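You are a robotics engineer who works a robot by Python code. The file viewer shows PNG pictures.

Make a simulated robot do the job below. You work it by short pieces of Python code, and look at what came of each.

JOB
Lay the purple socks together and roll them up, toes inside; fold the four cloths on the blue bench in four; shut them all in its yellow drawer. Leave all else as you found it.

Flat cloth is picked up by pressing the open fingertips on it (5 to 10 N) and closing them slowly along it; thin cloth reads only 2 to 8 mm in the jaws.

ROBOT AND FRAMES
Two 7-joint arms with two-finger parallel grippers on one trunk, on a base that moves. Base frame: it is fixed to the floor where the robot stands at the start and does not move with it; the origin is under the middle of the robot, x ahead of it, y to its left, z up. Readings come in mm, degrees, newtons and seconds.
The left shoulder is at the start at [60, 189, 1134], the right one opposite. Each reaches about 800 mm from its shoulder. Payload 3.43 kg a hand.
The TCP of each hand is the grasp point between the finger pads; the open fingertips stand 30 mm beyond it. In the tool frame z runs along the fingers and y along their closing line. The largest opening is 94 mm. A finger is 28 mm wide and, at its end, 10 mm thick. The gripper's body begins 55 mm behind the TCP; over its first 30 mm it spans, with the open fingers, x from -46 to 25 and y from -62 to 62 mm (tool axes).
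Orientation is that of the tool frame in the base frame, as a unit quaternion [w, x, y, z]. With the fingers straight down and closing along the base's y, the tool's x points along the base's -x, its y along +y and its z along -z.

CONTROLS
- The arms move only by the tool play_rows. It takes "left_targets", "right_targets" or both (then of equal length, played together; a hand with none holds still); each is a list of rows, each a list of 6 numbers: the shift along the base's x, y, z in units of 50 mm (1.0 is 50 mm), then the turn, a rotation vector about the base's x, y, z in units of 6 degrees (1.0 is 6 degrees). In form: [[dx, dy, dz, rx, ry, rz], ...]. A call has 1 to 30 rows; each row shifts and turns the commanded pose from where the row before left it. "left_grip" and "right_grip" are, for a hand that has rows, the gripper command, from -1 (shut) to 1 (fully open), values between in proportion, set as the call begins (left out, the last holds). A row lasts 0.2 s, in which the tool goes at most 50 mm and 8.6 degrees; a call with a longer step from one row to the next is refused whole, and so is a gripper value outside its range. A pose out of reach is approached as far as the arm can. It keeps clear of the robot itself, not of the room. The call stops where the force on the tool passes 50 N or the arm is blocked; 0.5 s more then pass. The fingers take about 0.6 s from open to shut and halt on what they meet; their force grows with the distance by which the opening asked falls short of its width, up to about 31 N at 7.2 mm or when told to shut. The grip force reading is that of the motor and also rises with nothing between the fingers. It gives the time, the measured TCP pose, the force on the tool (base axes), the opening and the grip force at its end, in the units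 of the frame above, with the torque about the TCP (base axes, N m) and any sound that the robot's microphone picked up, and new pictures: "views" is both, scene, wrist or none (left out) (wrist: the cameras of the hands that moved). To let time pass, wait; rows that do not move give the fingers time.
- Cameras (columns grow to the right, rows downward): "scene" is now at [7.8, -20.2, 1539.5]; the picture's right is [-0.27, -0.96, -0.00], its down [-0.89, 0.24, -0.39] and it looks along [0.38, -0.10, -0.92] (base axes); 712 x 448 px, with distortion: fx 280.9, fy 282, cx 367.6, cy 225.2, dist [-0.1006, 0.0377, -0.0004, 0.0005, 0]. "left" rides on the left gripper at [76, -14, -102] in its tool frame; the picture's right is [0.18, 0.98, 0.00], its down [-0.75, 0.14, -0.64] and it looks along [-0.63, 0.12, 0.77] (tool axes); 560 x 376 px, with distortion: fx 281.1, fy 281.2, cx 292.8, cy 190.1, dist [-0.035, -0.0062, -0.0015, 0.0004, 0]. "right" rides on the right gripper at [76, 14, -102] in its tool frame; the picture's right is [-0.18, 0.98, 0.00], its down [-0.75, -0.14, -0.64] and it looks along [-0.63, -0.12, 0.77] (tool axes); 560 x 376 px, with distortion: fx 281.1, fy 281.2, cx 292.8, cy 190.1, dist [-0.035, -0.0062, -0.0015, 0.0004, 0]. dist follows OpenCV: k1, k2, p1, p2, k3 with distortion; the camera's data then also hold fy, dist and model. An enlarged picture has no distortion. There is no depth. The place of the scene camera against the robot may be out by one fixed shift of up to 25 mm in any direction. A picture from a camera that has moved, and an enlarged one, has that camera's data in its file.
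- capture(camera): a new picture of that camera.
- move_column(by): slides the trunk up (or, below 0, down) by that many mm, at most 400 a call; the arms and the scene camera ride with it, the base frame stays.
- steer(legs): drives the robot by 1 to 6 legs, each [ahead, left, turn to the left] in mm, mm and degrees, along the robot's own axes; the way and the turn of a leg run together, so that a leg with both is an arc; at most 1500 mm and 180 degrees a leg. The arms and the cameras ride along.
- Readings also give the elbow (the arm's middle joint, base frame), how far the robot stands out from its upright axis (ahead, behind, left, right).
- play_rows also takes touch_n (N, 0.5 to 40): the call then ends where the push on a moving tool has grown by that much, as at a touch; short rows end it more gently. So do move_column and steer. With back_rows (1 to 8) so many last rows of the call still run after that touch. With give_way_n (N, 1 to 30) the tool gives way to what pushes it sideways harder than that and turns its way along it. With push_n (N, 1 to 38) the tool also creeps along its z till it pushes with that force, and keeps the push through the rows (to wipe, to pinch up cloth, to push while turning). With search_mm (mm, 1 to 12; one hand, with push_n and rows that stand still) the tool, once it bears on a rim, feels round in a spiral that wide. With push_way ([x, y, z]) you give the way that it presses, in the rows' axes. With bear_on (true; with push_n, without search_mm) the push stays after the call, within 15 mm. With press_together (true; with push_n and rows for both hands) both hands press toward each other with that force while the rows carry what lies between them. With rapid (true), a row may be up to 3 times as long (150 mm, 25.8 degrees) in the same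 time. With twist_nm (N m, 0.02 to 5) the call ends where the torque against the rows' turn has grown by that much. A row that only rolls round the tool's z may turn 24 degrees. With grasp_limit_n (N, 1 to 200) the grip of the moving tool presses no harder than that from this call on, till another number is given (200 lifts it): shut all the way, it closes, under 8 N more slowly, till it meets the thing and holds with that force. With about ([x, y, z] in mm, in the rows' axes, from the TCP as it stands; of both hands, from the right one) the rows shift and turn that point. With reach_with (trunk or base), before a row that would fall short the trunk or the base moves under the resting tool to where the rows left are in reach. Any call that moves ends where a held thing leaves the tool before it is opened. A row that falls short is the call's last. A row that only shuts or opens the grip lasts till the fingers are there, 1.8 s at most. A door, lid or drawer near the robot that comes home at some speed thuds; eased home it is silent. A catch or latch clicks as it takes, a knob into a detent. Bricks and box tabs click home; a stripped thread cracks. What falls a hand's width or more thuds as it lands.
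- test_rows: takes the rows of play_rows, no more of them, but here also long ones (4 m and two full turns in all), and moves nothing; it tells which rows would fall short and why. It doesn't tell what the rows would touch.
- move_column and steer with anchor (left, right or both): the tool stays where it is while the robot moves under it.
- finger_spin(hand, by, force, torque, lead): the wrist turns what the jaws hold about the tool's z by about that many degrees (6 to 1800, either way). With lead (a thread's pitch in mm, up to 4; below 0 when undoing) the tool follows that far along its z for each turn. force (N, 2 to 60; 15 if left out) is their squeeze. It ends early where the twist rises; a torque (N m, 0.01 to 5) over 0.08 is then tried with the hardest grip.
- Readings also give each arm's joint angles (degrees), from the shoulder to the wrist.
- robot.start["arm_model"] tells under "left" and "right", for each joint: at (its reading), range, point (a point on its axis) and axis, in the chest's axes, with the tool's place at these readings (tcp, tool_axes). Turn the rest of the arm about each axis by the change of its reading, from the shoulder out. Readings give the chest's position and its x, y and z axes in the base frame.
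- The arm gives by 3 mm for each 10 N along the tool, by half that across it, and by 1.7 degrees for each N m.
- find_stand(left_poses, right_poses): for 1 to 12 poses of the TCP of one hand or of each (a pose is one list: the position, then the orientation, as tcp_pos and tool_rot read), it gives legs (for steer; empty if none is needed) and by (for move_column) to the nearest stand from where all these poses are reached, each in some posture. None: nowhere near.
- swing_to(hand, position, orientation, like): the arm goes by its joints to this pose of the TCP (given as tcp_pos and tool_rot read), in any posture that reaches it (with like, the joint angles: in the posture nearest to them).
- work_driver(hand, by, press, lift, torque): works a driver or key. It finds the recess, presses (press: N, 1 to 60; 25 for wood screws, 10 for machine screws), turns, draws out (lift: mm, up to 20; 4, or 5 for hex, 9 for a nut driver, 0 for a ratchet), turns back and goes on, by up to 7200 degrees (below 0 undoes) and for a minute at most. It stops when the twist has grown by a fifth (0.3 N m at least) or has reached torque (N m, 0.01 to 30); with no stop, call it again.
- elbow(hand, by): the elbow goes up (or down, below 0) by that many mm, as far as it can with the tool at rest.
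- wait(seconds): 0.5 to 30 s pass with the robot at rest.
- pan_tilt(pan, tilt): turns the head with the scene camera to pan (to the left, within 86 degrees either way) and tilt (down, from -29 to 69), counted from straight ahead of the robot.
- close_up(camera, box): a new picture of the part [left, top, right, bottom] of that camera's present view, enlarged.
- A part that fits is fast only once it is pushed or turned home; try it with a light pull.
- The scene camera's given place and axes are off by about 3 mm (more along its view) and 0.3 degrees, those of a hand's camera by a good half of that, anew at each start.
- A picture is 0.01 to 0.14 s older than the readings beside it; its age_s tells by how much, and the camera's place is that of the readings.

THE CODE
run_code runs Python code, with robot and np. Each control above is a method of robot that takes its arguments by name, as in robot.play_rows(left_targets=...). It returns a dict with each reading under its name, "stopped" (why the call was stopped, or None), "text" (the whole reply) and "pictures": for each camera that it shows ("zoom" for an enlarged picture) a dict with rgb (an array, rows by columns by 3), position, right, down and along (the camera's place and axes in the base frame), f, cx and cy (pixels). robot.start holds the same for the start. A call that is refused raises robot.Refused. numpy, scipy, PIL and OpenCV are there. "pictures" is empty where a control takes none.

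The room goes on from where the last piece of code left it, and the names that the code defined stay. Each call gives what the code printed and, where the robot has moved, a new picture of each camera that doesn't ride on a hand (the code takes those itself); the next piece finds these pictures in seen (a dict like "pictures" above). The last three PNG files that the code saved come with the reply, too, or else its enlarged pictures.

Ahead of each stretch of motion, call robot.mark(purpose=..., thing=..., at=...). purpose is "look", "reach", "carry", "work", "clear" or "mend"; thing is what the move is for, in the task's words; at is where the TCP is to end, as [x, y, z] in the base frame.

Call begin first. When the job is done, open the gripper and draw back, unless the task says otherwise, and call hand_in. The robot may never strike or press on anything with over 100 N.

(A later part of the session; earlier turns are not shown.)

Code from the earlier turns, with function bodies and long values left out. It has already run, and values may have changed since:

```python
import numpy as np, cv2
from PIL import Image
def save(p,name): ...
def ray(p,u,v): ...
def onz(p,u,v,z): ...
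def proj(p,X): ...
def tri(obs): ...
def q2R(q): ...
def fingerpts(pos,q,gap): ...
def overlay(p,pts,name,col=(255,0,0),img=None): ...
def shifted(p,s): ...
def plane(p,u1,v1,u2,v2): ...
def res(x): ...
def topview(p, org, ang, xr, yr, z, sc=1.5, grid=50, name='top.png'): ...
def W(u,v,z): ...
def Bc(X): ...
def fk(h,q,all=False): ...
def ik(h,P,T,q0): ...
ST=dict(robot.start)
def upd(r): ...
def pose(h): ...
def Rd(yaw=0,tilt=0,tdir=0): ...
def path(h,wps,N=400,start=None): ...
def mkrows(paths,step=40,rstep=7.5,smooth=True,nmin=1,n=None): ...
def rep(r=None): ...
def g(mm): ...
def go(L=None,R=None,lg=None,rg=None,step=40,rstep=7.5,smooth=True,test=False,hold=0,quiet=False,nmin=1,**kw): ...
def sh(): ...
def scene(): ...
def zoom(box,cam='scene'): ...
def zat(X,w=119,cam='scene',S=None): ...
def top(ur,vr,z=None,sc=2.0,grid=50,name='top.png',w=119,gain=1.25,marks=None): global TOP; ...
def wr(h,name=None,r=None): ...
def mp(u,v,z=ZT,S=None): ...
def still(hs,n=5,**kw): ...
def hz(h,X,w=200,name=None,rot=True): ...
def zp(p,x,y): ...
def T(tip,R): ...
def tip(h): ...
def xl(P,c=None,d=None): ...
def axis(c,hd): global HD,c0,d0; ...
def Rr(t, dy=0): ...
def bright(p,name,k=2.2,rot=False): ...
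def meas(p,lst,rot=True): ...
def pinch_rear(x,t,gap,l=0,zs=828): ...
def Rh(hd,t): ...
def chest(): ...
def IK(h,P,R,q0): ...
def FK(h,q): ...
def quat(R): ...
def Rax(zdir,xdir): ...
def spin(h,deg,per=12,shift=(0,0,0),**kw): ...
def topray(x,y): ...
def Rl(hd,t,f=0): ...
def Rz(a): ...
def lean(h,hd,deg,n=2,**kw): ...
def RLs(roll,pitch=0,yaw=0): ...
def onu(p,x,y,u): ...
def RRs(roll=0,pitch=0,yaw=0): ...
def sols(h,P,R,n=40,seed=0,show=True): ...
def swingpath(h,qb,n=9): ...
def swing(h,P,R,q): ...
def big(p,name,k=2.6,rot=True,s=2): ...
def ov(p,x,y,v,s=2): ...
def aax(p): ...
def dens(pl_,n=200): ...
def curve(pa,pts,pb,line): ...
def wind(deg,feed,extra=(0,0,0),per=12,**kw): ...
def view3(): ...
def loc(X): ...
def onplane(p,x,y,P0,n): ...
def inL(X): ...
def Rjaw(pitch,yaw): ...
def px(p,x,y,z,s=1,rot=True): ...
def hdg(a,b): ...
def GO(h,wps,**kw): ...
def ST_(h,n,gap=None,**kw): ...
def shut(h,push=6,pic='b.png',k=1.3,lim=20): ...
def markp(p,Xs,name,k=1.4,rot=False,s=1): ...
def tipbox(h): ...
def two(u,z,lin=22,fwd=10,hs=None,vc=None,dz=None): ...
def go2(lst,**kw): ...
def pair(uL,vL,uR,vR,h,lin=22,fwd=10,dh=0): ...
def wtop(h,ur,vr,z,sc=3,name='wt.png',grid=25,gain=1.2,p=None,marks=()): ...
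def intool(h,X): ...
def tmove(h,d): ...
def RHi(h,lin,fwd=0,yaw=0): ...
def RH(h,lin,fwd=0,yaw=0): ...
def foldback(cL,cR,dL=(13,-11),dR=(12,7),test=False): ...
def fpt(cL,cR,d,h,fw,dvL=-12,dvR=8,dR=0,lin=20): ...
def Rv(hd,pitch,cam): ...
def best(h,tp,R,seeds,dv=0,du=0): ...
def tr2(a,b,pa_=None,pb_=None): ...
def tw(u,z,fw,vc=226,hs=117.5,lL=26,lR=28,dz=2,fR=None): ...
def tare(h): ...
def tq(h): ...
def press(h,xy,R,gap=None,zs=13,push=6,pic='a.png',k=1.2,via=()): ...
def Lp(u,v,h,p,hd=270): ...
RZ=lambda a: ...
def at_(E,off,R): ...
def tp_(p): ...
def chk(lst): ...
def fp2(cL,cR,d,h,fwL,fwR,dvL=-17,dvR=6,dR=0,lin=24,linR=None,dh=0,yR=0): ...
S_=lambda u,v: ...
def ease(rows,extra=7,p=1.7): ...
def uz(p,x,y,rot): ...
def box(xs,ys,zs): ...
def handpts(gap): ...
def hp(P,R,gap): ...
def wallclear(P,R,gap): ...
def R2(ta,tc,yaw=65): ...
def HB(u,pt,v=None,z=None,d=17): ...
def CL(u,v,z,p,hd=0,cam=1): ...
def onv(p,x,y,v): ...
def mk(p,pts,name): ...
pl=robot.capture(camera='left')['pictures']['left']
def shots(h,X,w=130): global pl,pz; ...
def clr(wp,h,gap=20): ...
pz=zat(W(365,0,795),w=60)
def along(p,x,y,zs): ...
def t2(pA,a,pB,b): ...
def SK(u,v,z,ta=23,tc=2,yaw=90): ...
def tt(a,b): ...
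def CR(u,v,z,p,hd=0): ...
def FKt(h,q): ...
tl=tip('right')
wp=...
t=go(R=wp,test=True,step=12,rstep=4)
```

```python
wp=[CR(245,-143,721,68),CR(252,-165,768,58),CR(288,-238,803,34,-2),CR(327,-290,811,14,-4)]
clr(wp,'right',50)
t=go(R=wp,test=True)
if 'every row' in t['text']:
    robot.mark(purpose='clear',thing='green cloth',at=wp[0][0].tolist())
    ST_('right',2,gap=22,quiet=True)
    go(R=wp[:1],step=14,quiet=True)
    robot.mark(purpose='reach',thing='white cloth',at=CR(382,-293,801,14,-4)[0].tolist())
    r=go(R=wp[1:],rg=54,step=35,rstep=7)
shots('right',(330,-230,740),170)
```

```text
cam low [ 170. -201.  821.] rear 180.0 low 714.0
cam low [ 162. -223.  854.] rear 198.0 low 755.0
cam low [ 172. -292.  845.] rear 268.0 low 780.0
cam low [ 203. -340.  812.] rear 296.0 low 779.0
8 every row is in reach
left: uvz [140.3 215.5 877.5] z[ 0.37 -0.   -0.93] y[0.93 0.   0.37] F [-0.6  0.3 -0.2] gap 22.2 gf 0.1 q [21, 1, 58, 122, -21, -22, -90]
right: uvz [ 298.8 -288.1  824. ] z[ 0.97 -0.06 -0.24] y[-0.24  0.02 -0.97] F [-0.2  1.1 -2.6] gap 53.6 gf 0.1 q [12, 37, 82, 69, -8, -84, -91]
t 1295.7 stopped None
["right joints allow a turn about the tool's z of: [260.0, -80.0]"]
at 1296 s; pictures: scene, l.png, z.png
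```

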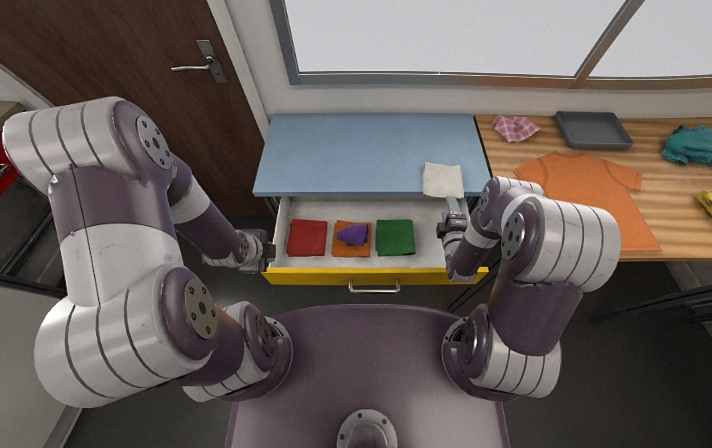

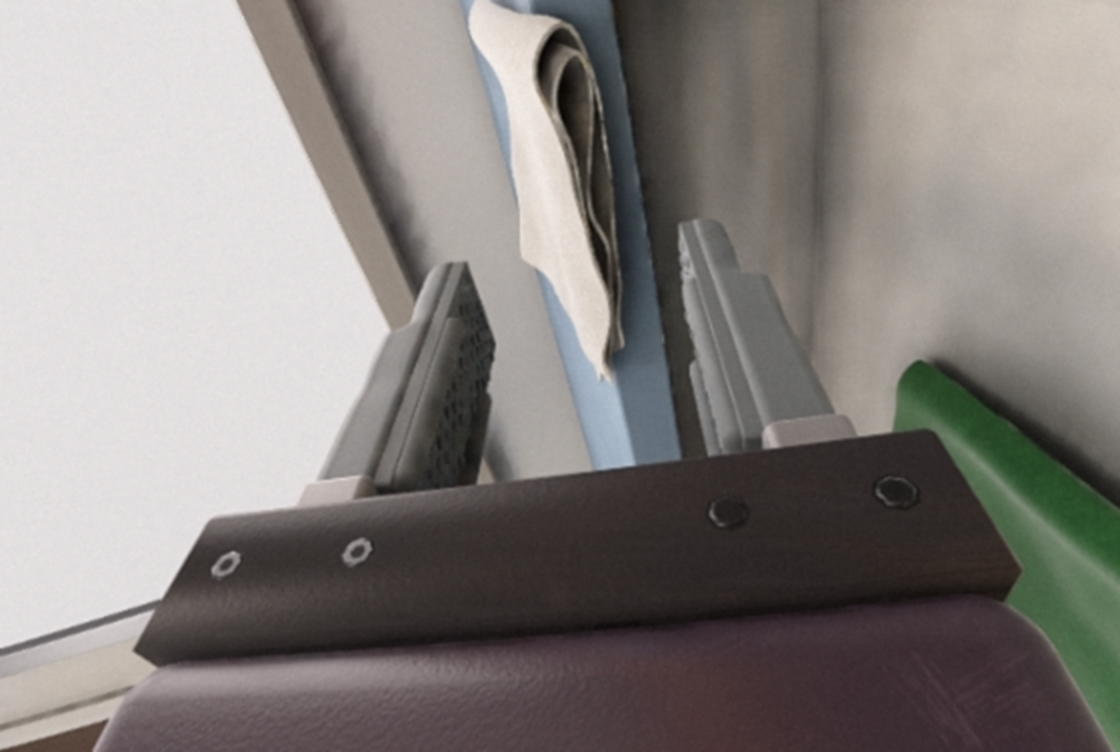

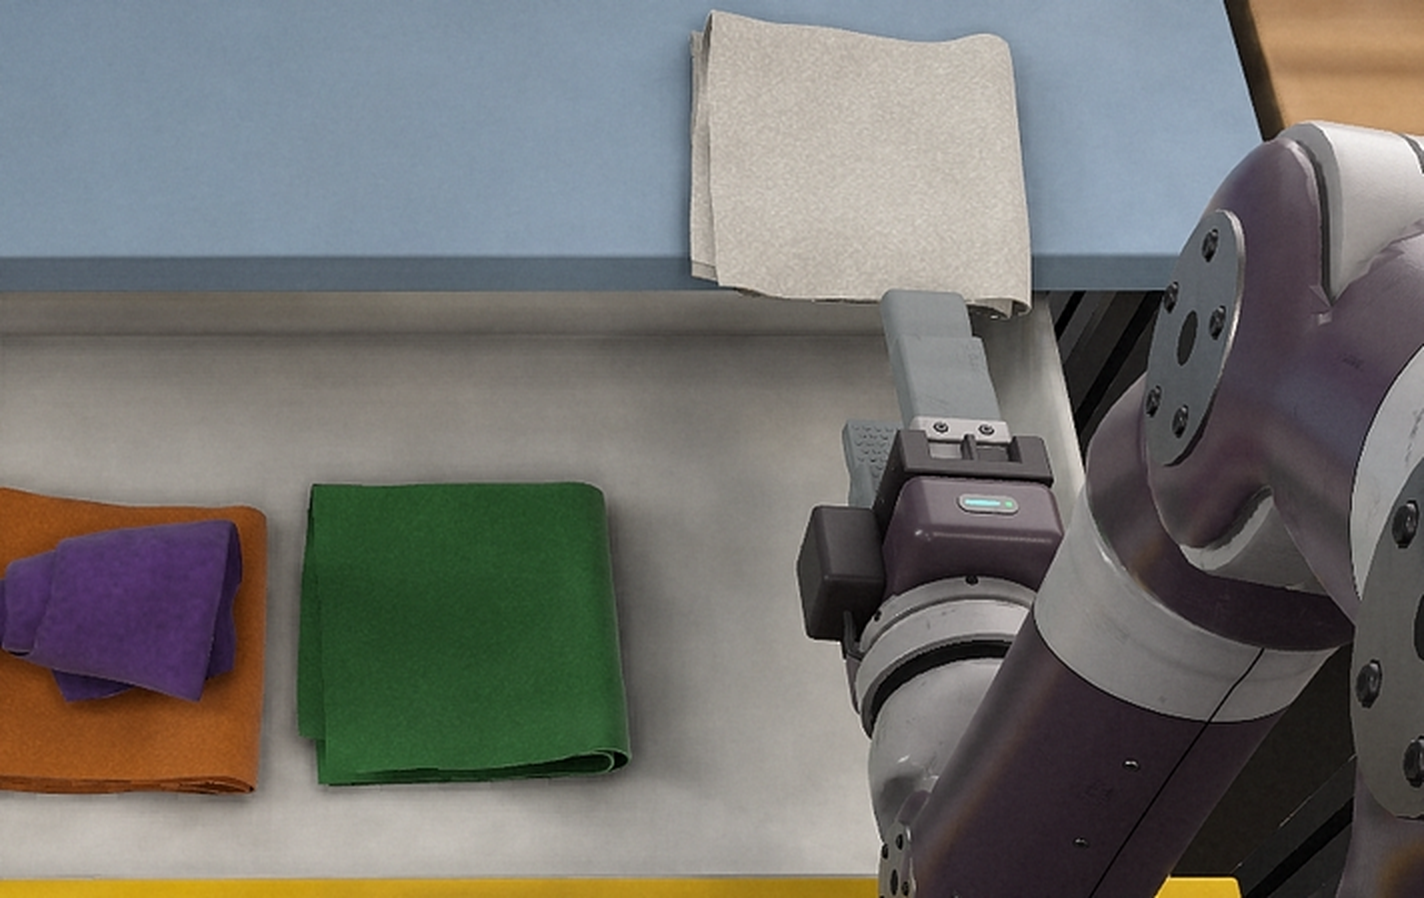

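```python
print('bench top edge',onu(pl,626/2,430/2,385.5),'low',onu(pl,650/2,260/2,385.5))
print('low edge',[onv(pl,612/2,200/2,v).tolist() for v in (-305,-297,-289)])
print('white',[Bc(onz(pz,a/2,b/2,802)).round().tolist() for a,b in((692,275),(1030,308),(714,12),(1008,42),(880,303))])
print('green',[Bc(onz(pz,a/2,b/2,680)).round().tolist() for a,b in((632,760),(604,490),(298,735))])
r=go(R=[CR(381.5,-295,801.5,14,-4)],step=16,quiet=True)
print(tip('right'),Bc(ST['right_contact_force']))
r=ST_('right',5,gap=0,grasp_limit_n=22)
shots('right',(380,-290,790),110)
p2=robot.close_up(camera='right',box=[210,30,370,190])['pictures']['zoom'];im=Image.fromarray(np.clip(p2['rgb']*1.1,0,255).astype(np.uint8));im.resize((im.size[0]*2,im.size[1]*2),Image.LANCZOS).save('l.png')
```

```text
bench top edge [ 386. -184.  806.] low [ 386. -263.  782.]
low edge [[341.4, -305.0, 802.5], [364.8, -297.0, 797.5], [388.2, -289.0, 792.4]]
white [[372.0, -221.0, 802.0], [356.0, -348.0, 802.0], [506.0, -243.0, 802.0], [489.0, -362.0, 802.0], [359.0, -291.0, 802.0]]
green [[224.0, -203.0, 680.0], [349.0, -202.0, 680.0], [235.0, -70.0, 680.0]]
[ 380.59906976 -295.39168311  807.71598772] [-0.35347484  0.93544403 -2.6       ]
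left: uvz [139.7 215.6 877.5] z[ 0.37 -0.   -0.93] y[0.93 0.   0.37] F [-0.3  0.3 -0.3] gap 22.2 gf 0.0 q [21, 2, 57, 122, -20, -23, -91]
right: uvz [ 351.5 -293.1  815.4] z[ 0.97 -0.07 -0.24] y[-0.24  0.02 -0.97] F [ 0.5  0.7 -0.6] gap 4.6 gf 19.1 q [10, 44, 74, 61, -6, -76, -90]
t 1299.6 stopped None
["right joints allow a turn about the tool's z of: [260.0, -80.0]"]
at 1300 s; pictures: scene, z.png, l.png
```

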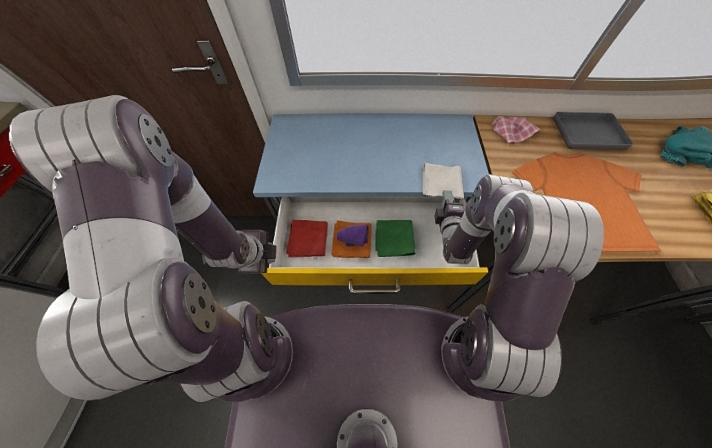

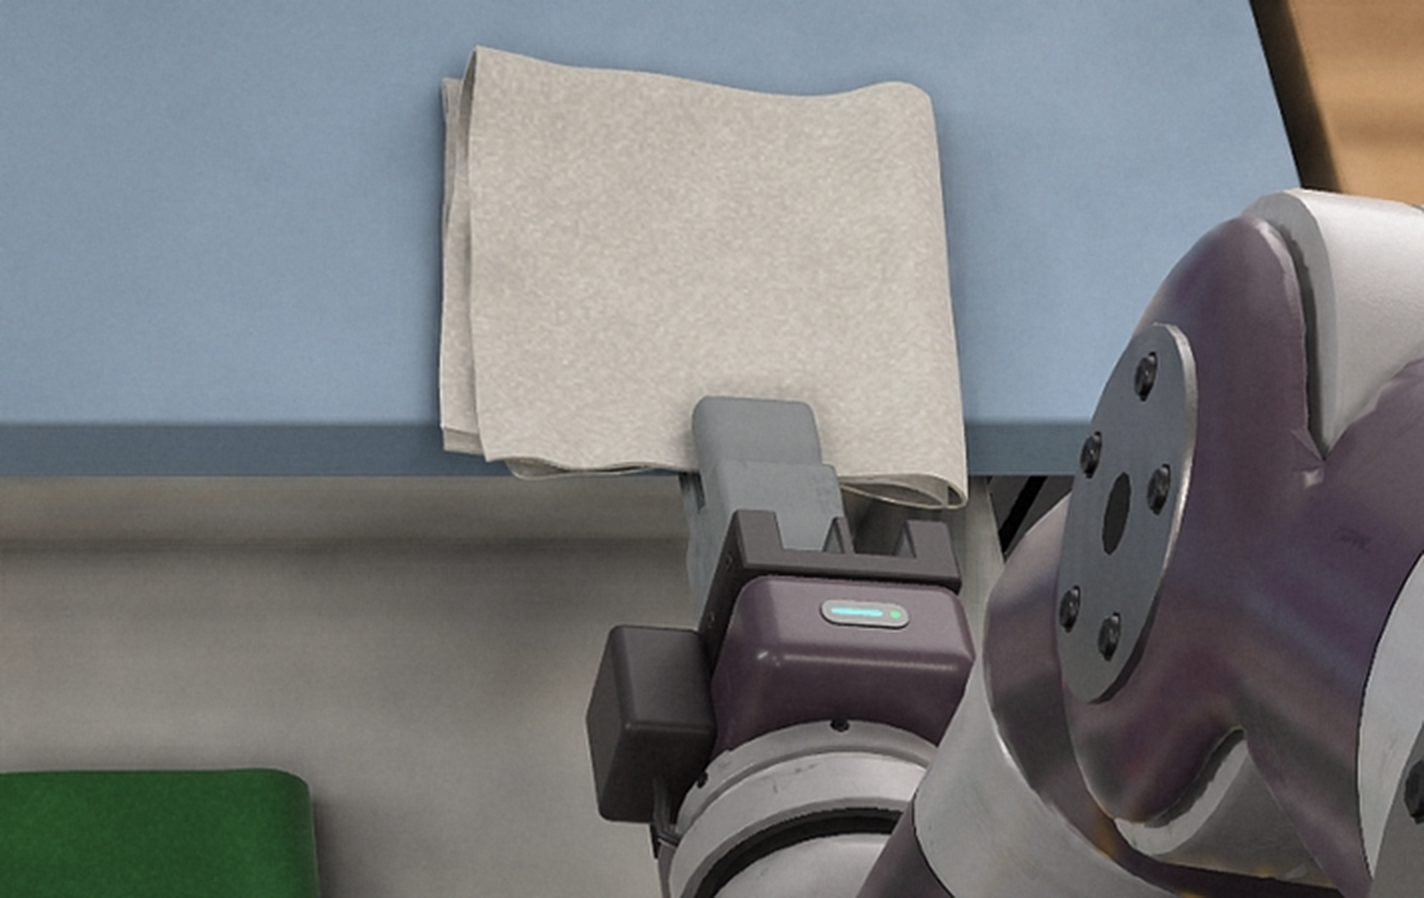

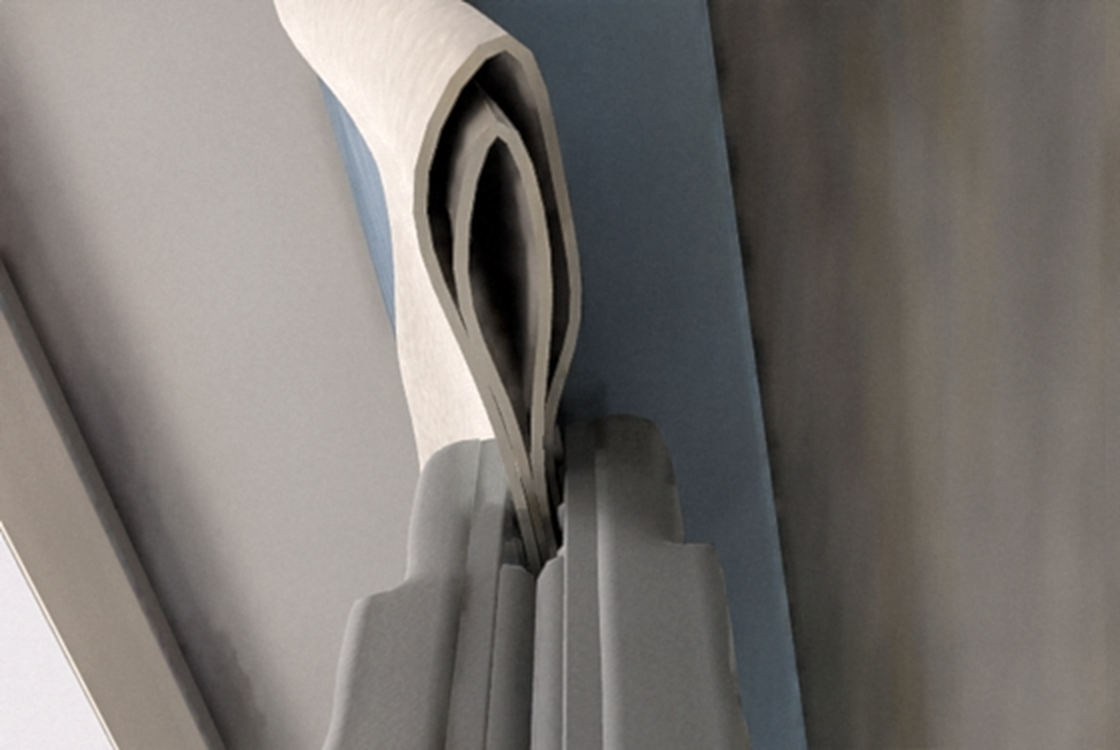

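```python
robot.mark(purpose='carry',thing='white cloth',at=CR(250,-292,693,66)[0].tolist())
wp=[CR(368,-294,817,18,-3),CR(338,-292,850,26,-1),CR(310,-290,868,37,0)]
t=go(R=wp,test=True)
if 'every row' in t['text']: r=go(R=wp,step=14)
shots('right',(350,-280,810),130)
```

```text
4 every row is in reach
left: uvz [139.8 215.5 877.6] z[ 0.37 -0.   -0.93] y[0.93 0.   0.37] F [-0.3  0.1 -0.2] gap 22.2 gf 0.1 q [21, 2, 57, 122, -20, -23, -91]
right: uvz [ 285.9 -290.1  891.6] z[ 0.8  0.  -0.6] y[-0.6 -0.  -0.8] F [-0.3  1.2 -1.9] gap 4.6 gf 19.3 q [15, 9, 70, 96, -16, -49, -89]
t 1301.8 stopped None
["right joints allow a turn about the tool's z of: [260.0, -90.0]"]
at 1303 s; pictures: scene, l.png, z.png
```

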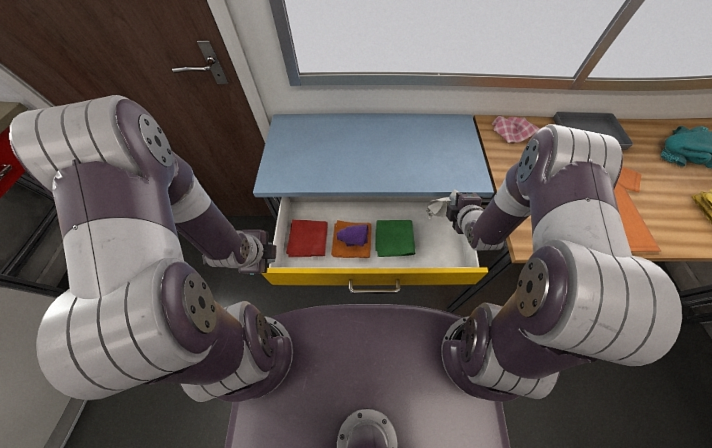

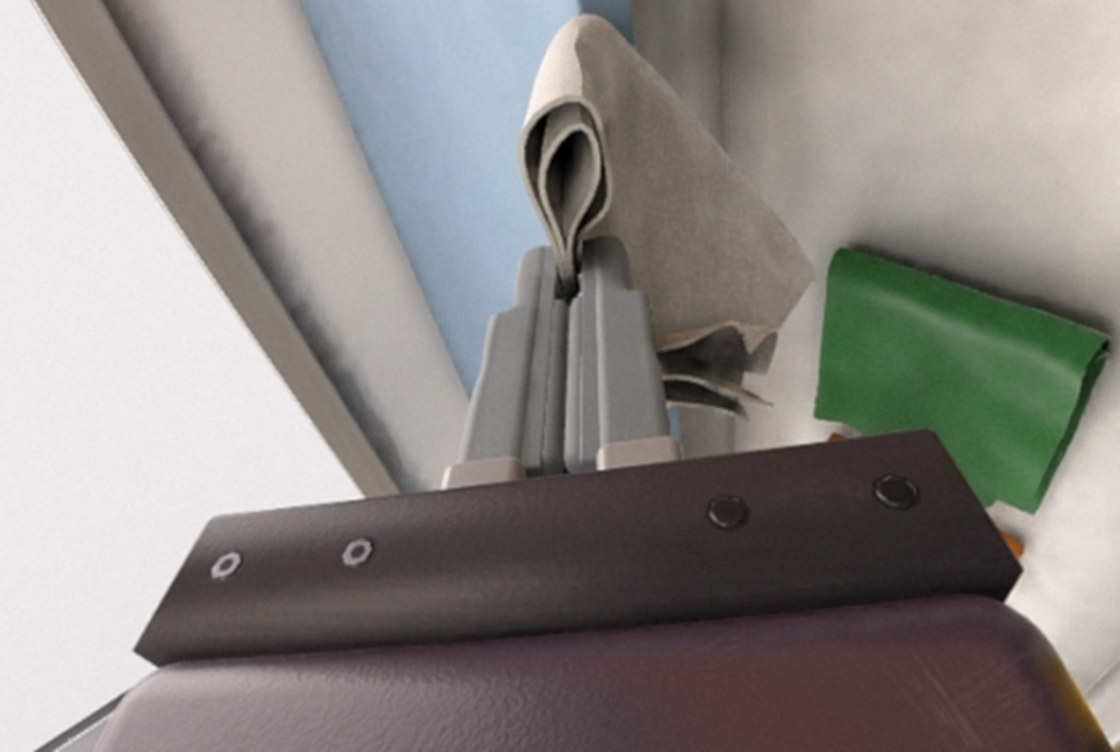

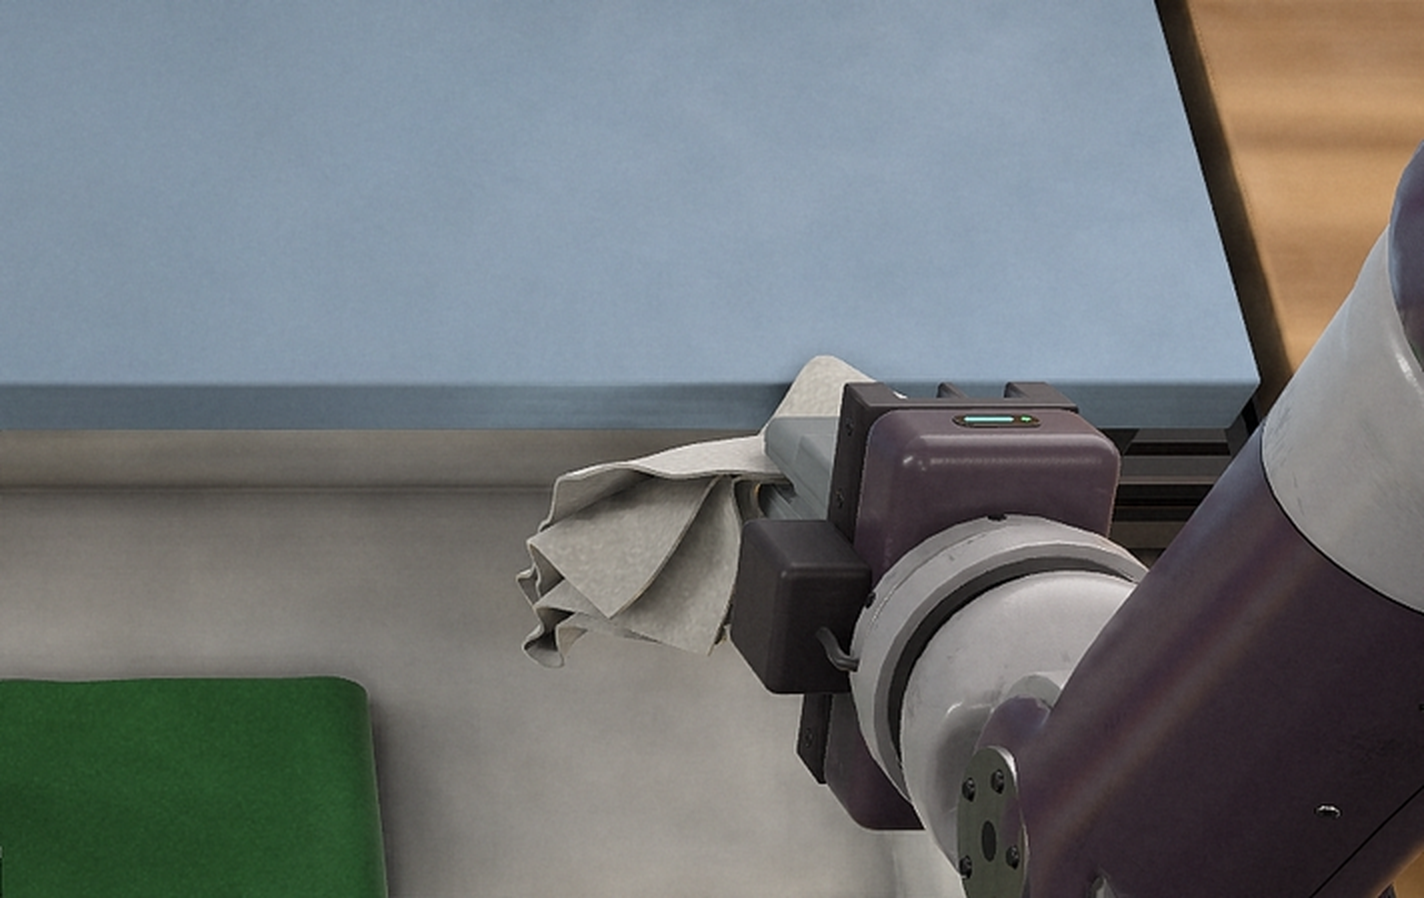

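```python
wp=[CR(294,-290,866,44,-2),CR(288,-290,852,52,-4)]
t=go(R=wp,test=True)
if 'every row' in t['text']: r=go(R=wp,step=10,rstep=5)
shots('right',(330,-280,790),130)
```

```text
3 every row is in reach
left: uvz [139.9 215.6 877.5] z[ 0.37 -0.   -0.93] y[0.93 0.   0.37] F [-0.4  0.1 -0.2] gap 22.2 gf 0.0 q [21, 2, 57, 122, -20, -23, -91]
right: uvz [ 270.4 -288.7  881.7] z[ 0.62 -0.04 -0.79] y[-0.78  0.05 -0.62] F [ 0.3  1.1 -1.2] gap 4.6 gf 18.9 q [11, 8, 64, 99, -9, -29, -88]
t 1304.6 stopped None
["right joints allow a turn about the tool's z of: [260.0, -90.0]"]
at 1306 s; pictures: scene, l.png, z.png
```

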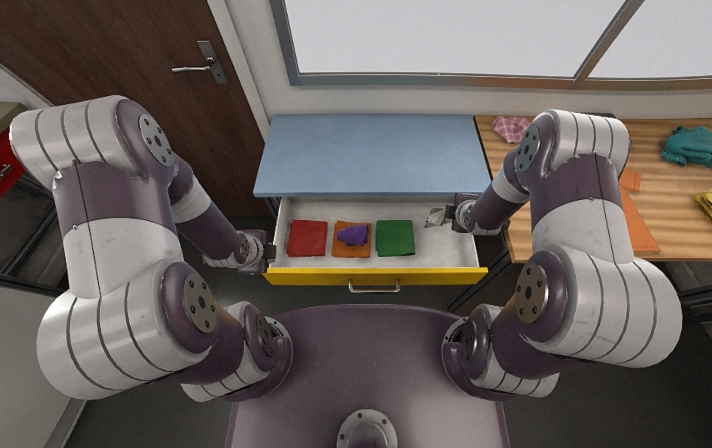

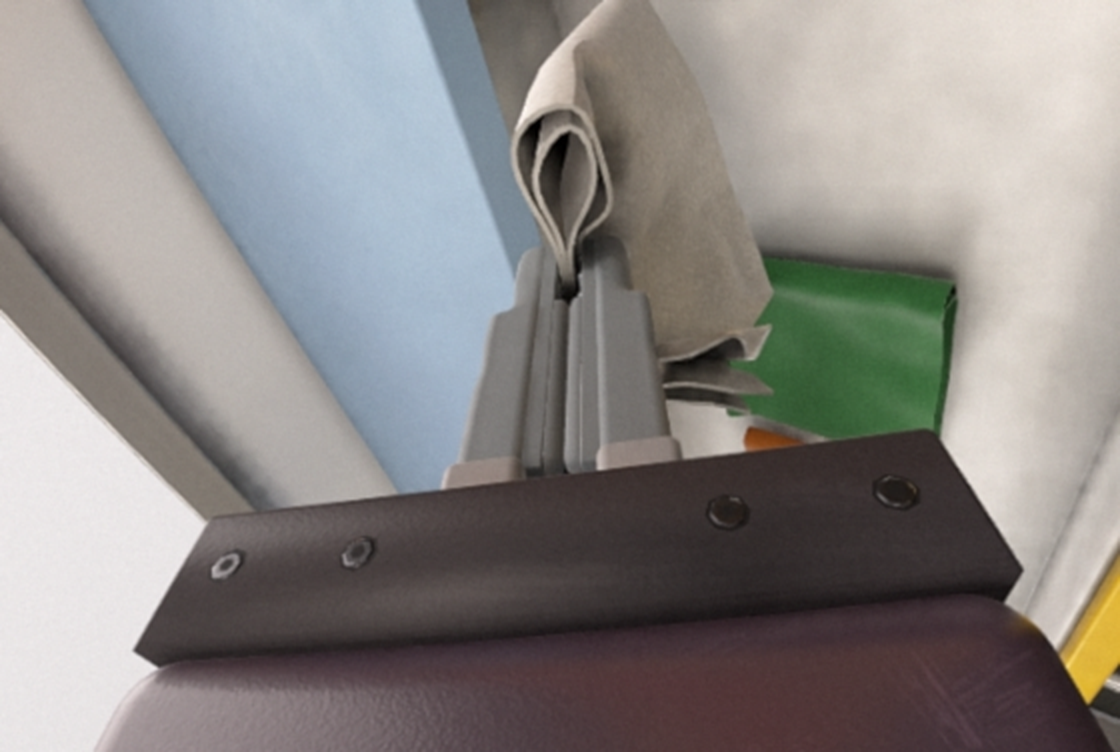

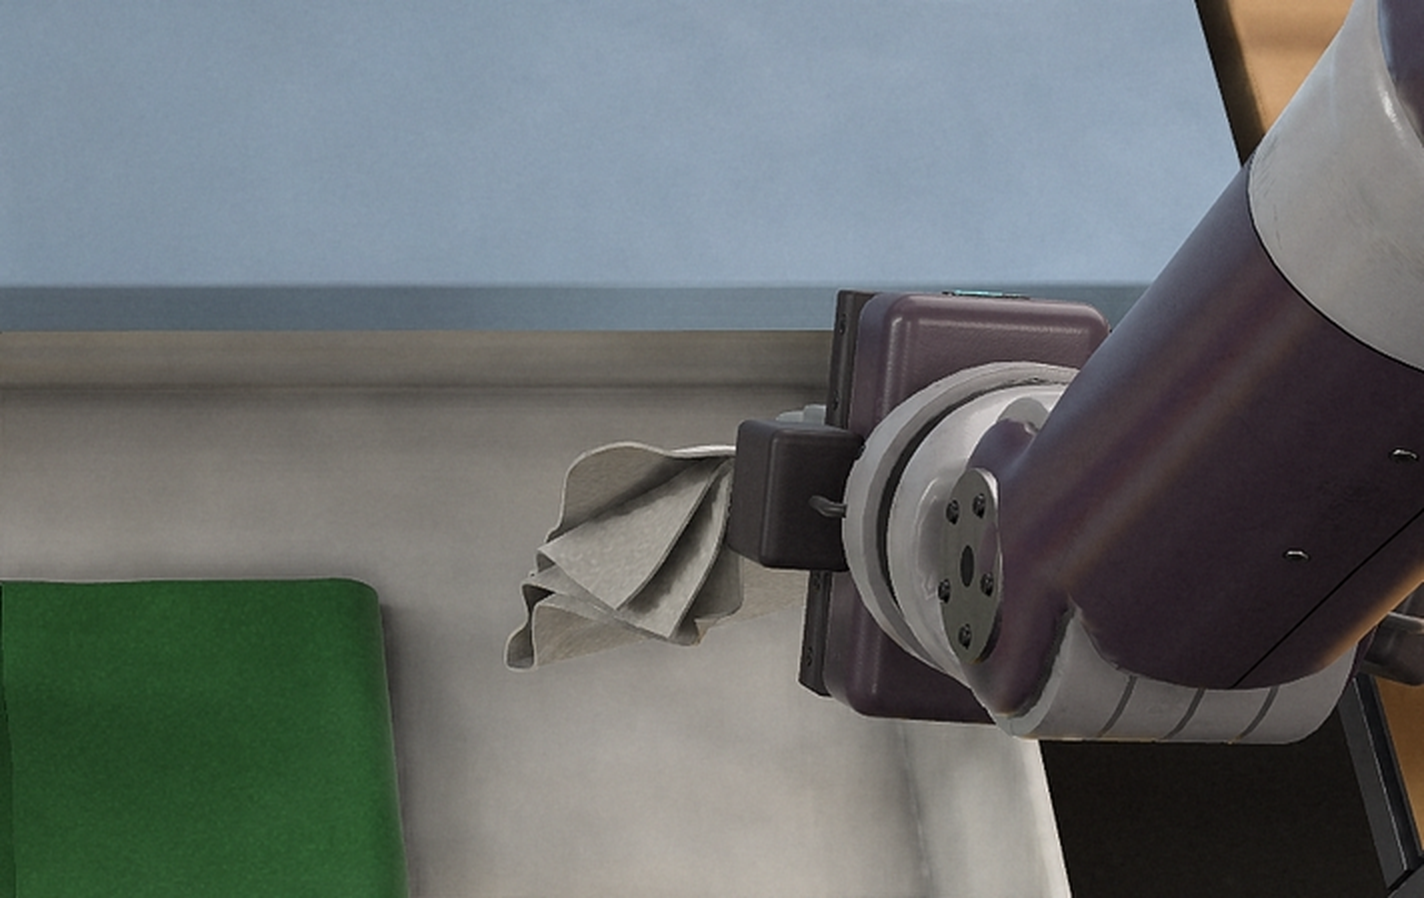

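```python
tl=tip('right');print(tl)
print(t2(pl,(773,295),pz,(522,668)))
print(along(pl,650,0,(775,760,745)),along(pl,712,120,(775,760,745)))
print(along(pz,800,612,(775,760,745)))
```

```text
[ 288.91939245 -289.94824251  858.14243379]
(array([ 280. , -227.9,  755.5]), array([2.9, 2.9]))
[([310, -344, 775], 101), ([320, -343, 760], 115), ([330, -341, 745], 130)] [([293, -306, 775], 84), ([301, -301, 760], 99), ([310, -297, 745], 115)]
[([284, -306, 775], 84), ([293, -311, 760], 100), ([302, -316, 745], 116)]
at 1306 s; pictures: none, as the robot has not moved
```

```python
wp=[CR(322,-290,816,50,-9),CR(352,-289,787,50,-13),CR(354,-289,774,50,-13),CR(335,-290,762,51,-11),CR(308,-291,742,53,-8),CR(282,-292,720,57,-4),CR(261,-292,703,62,-1),CR(249,-292,694,67,1)]
clr(wp,'right')
t=go(R=wp,test=True,step=12,rstep=4)
if 'every row' in t['text']: r=go(R=wp,step=12,rstep=4)
shots('right',(300,-270,690),150)
```

```text
cam low [ 214. -332.  888.] rear None low 809.0
cam low [ 242. -323.  859.] rear None low 780.0
cam low [ 244. -323.  846.] rear 317.0 low 767.0
cam low [ 227. -328.  836.] rear 291.0 low 755.0
cam low [ 205. -335.  819.] rear 251.0 low 736.0
cam low [ 187. -344.  804.] rear 187.0 low 715.0
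cam low [ 176. -349.  795.] rear 167.0 low 700.0
cam low [ 174. -351.  793.] rear 162.0 low 692.0
20 every row is in reach
left: uvz [139.9 215.5 877.6] z[ 0.37 -0.   -0.93] y[0.93 0.   0.37] F [-0.1  0.4 -0.3] gap 22.2 gf 0.1 q [21, 2, 57, 122, -20, -23, -91]
right: uvz [ 237.3 -292.5  727.2] z[ 0.39  0.01 -0.92] y[-0.92 -0.01 -0.39] F [ 0.4  0.5 -0.7] gap 4.6 gf 19.2 q [14, 38, 64, 79, -14, -24, -90]
t 1310.2 stopped None
["right joints allow a turn about the tool's z of: [260.0, -100.0]"]
at 1312 s; pictures: scene, l.png, z.png
```

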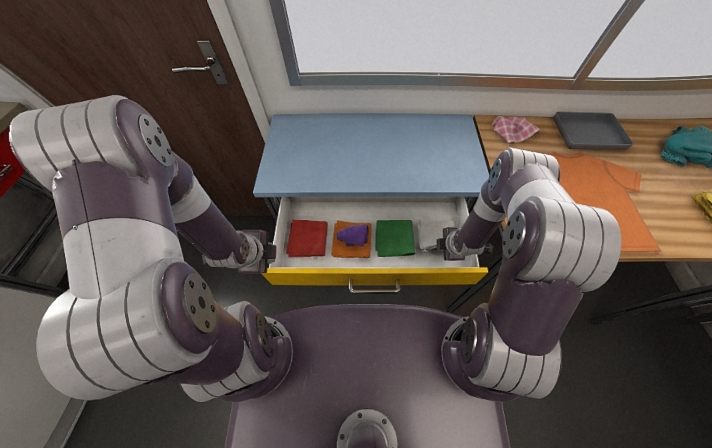

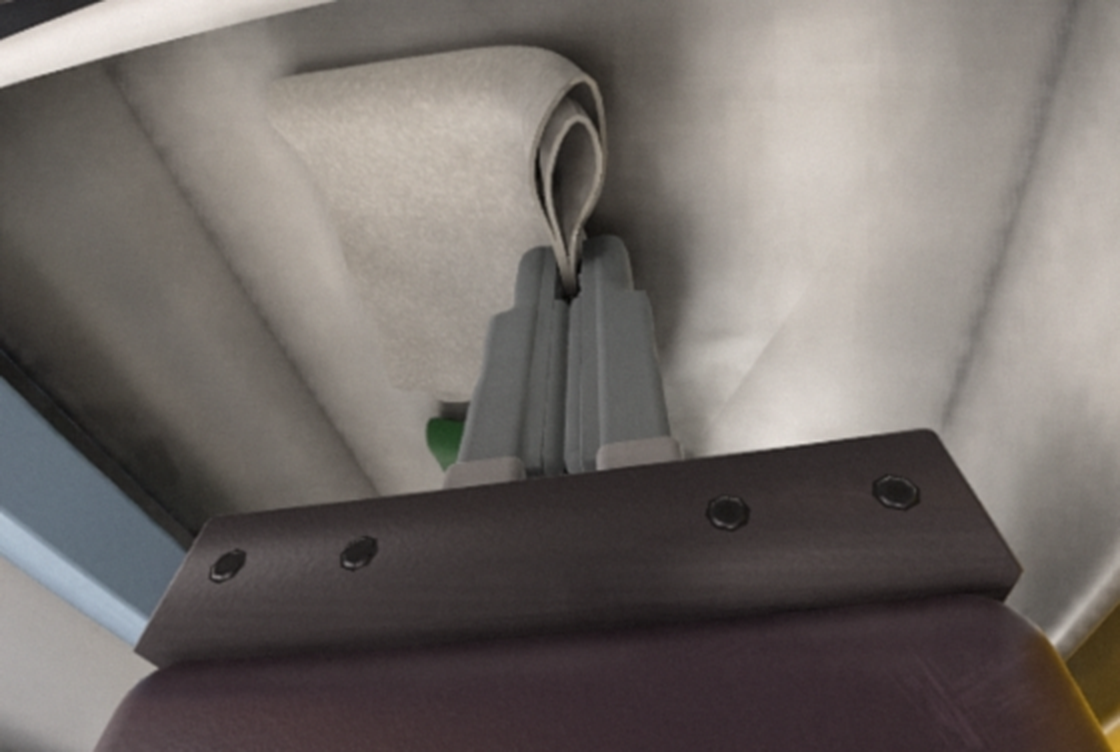

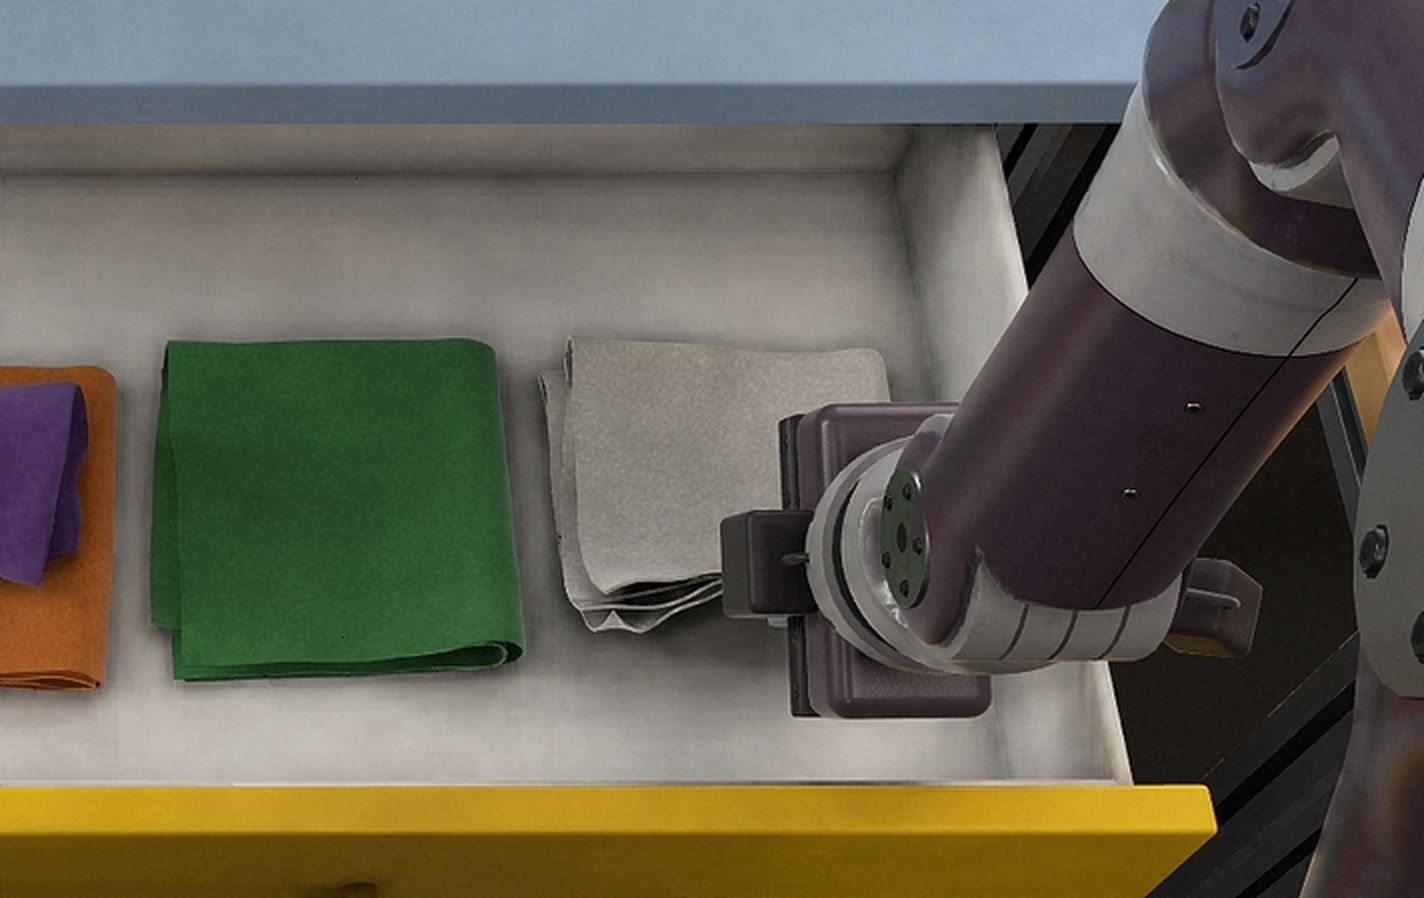

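```python
wp=[CR(243,-292,722,69,1),CR(232,-300,780,68),CR(195,-330,845,68)]
t=go(R=wp,test=True)
if 'every row' in t['text']:
    robot.mark(purpose='clear',thing='white cloth',at=wp[-1][0].tolist())
    ST_('right',2,gap=22,quiet=True)
    go(R=wp[:1],step=14,quiet=True)
    r=go(R=wp[1:],rg=60,step=32)
im=top((190,400),(-390,260),z=678,sc=2.2,name='top.png',w=100,gain=1.35)
pr=robot.capture(camera='right')['pictures']['right']; Image.fromarray(pr['rgb']).resize((1120,752),Image.LANCZOS).save('r.png')
```

```text
5 every row is in reach
left: uvz [139.5 215.2 877.5] z[ 0.37 -0.   -0.93] y[0.93 0.   0.37] F [-0.3  0.3  0. ] gap 22.2 gf 0.0 q [21, 2, 57, 122, -20, -23, -91]
right: uvz [ 183.8 -330.3  879.5] z[ 0.37 -0.   -0.93] y[-0.93  0.   -0.37] F [ 0.3  0.4 -0.2] gap 59.5 gf 0.0 q [25, 8, 53, 113, -34, -16, -80]
t 1316.8 stopped None
["right joints allow a turn about the tool's z of: [260.0, -160.0]"]
at 1317 s; pictures: scene, top.png, r.png
```

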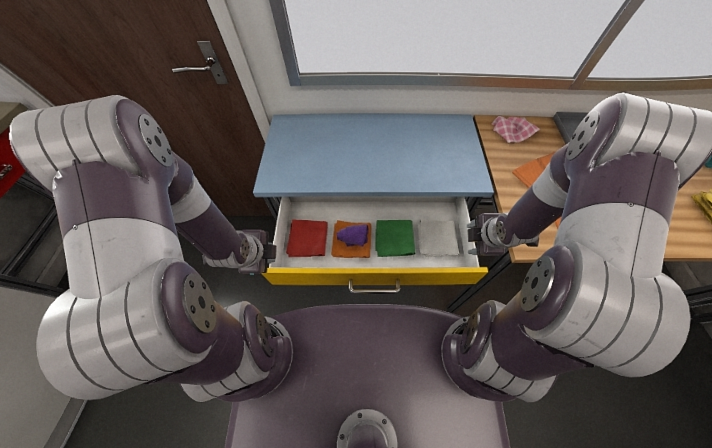

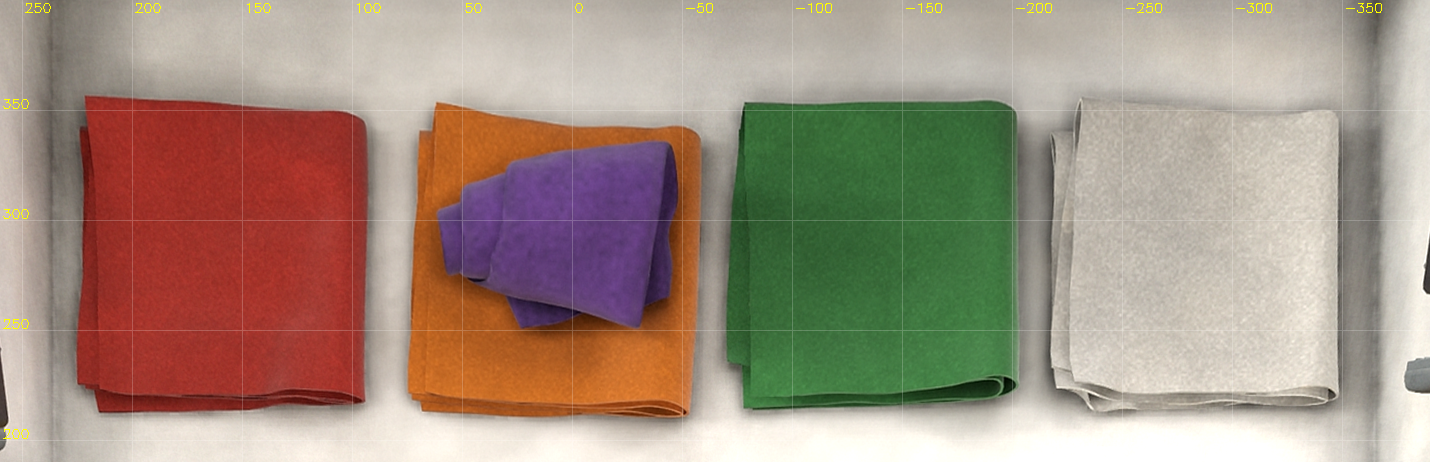

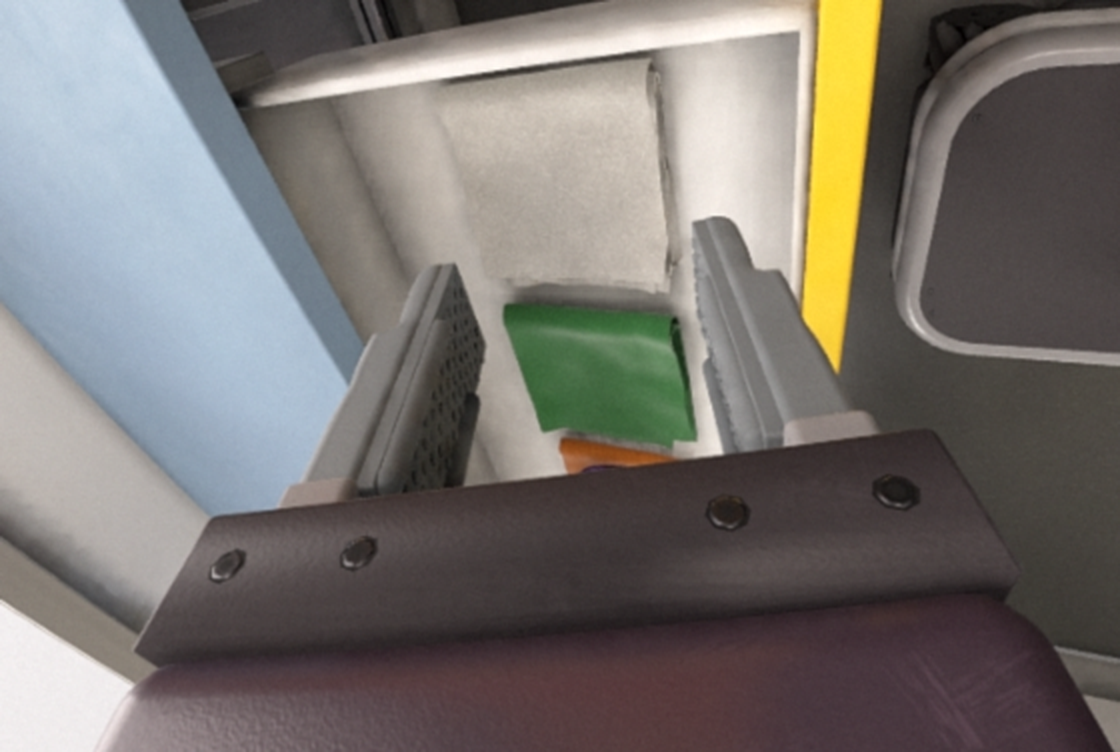

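```python
p1=zat(W(250,-250,678),w=50);Image.fromarray(np.clip(p1['rgb']*1.2,0,255).astype(np.uint8)).resize((1424,898),Image.LANCZOS).save('a.png')
p2=zat(W(290,10,690),w=55);Image.fromarray(np.clip(p2['rgb']*1.6,0,255).astype(np.uint8)).resize((1424,898),Image.LANCZOS).save('b.png')
p3=robot.close_up(camera='right',box=[280,100,380,167])['pictures']['zoom'];Image.fromarray(p3['rgb']).resize((1120,752),Image.LANCZOS).save('c.png')
```

```text
at 1317 s; pictures: a.png, b.png, c.png
```

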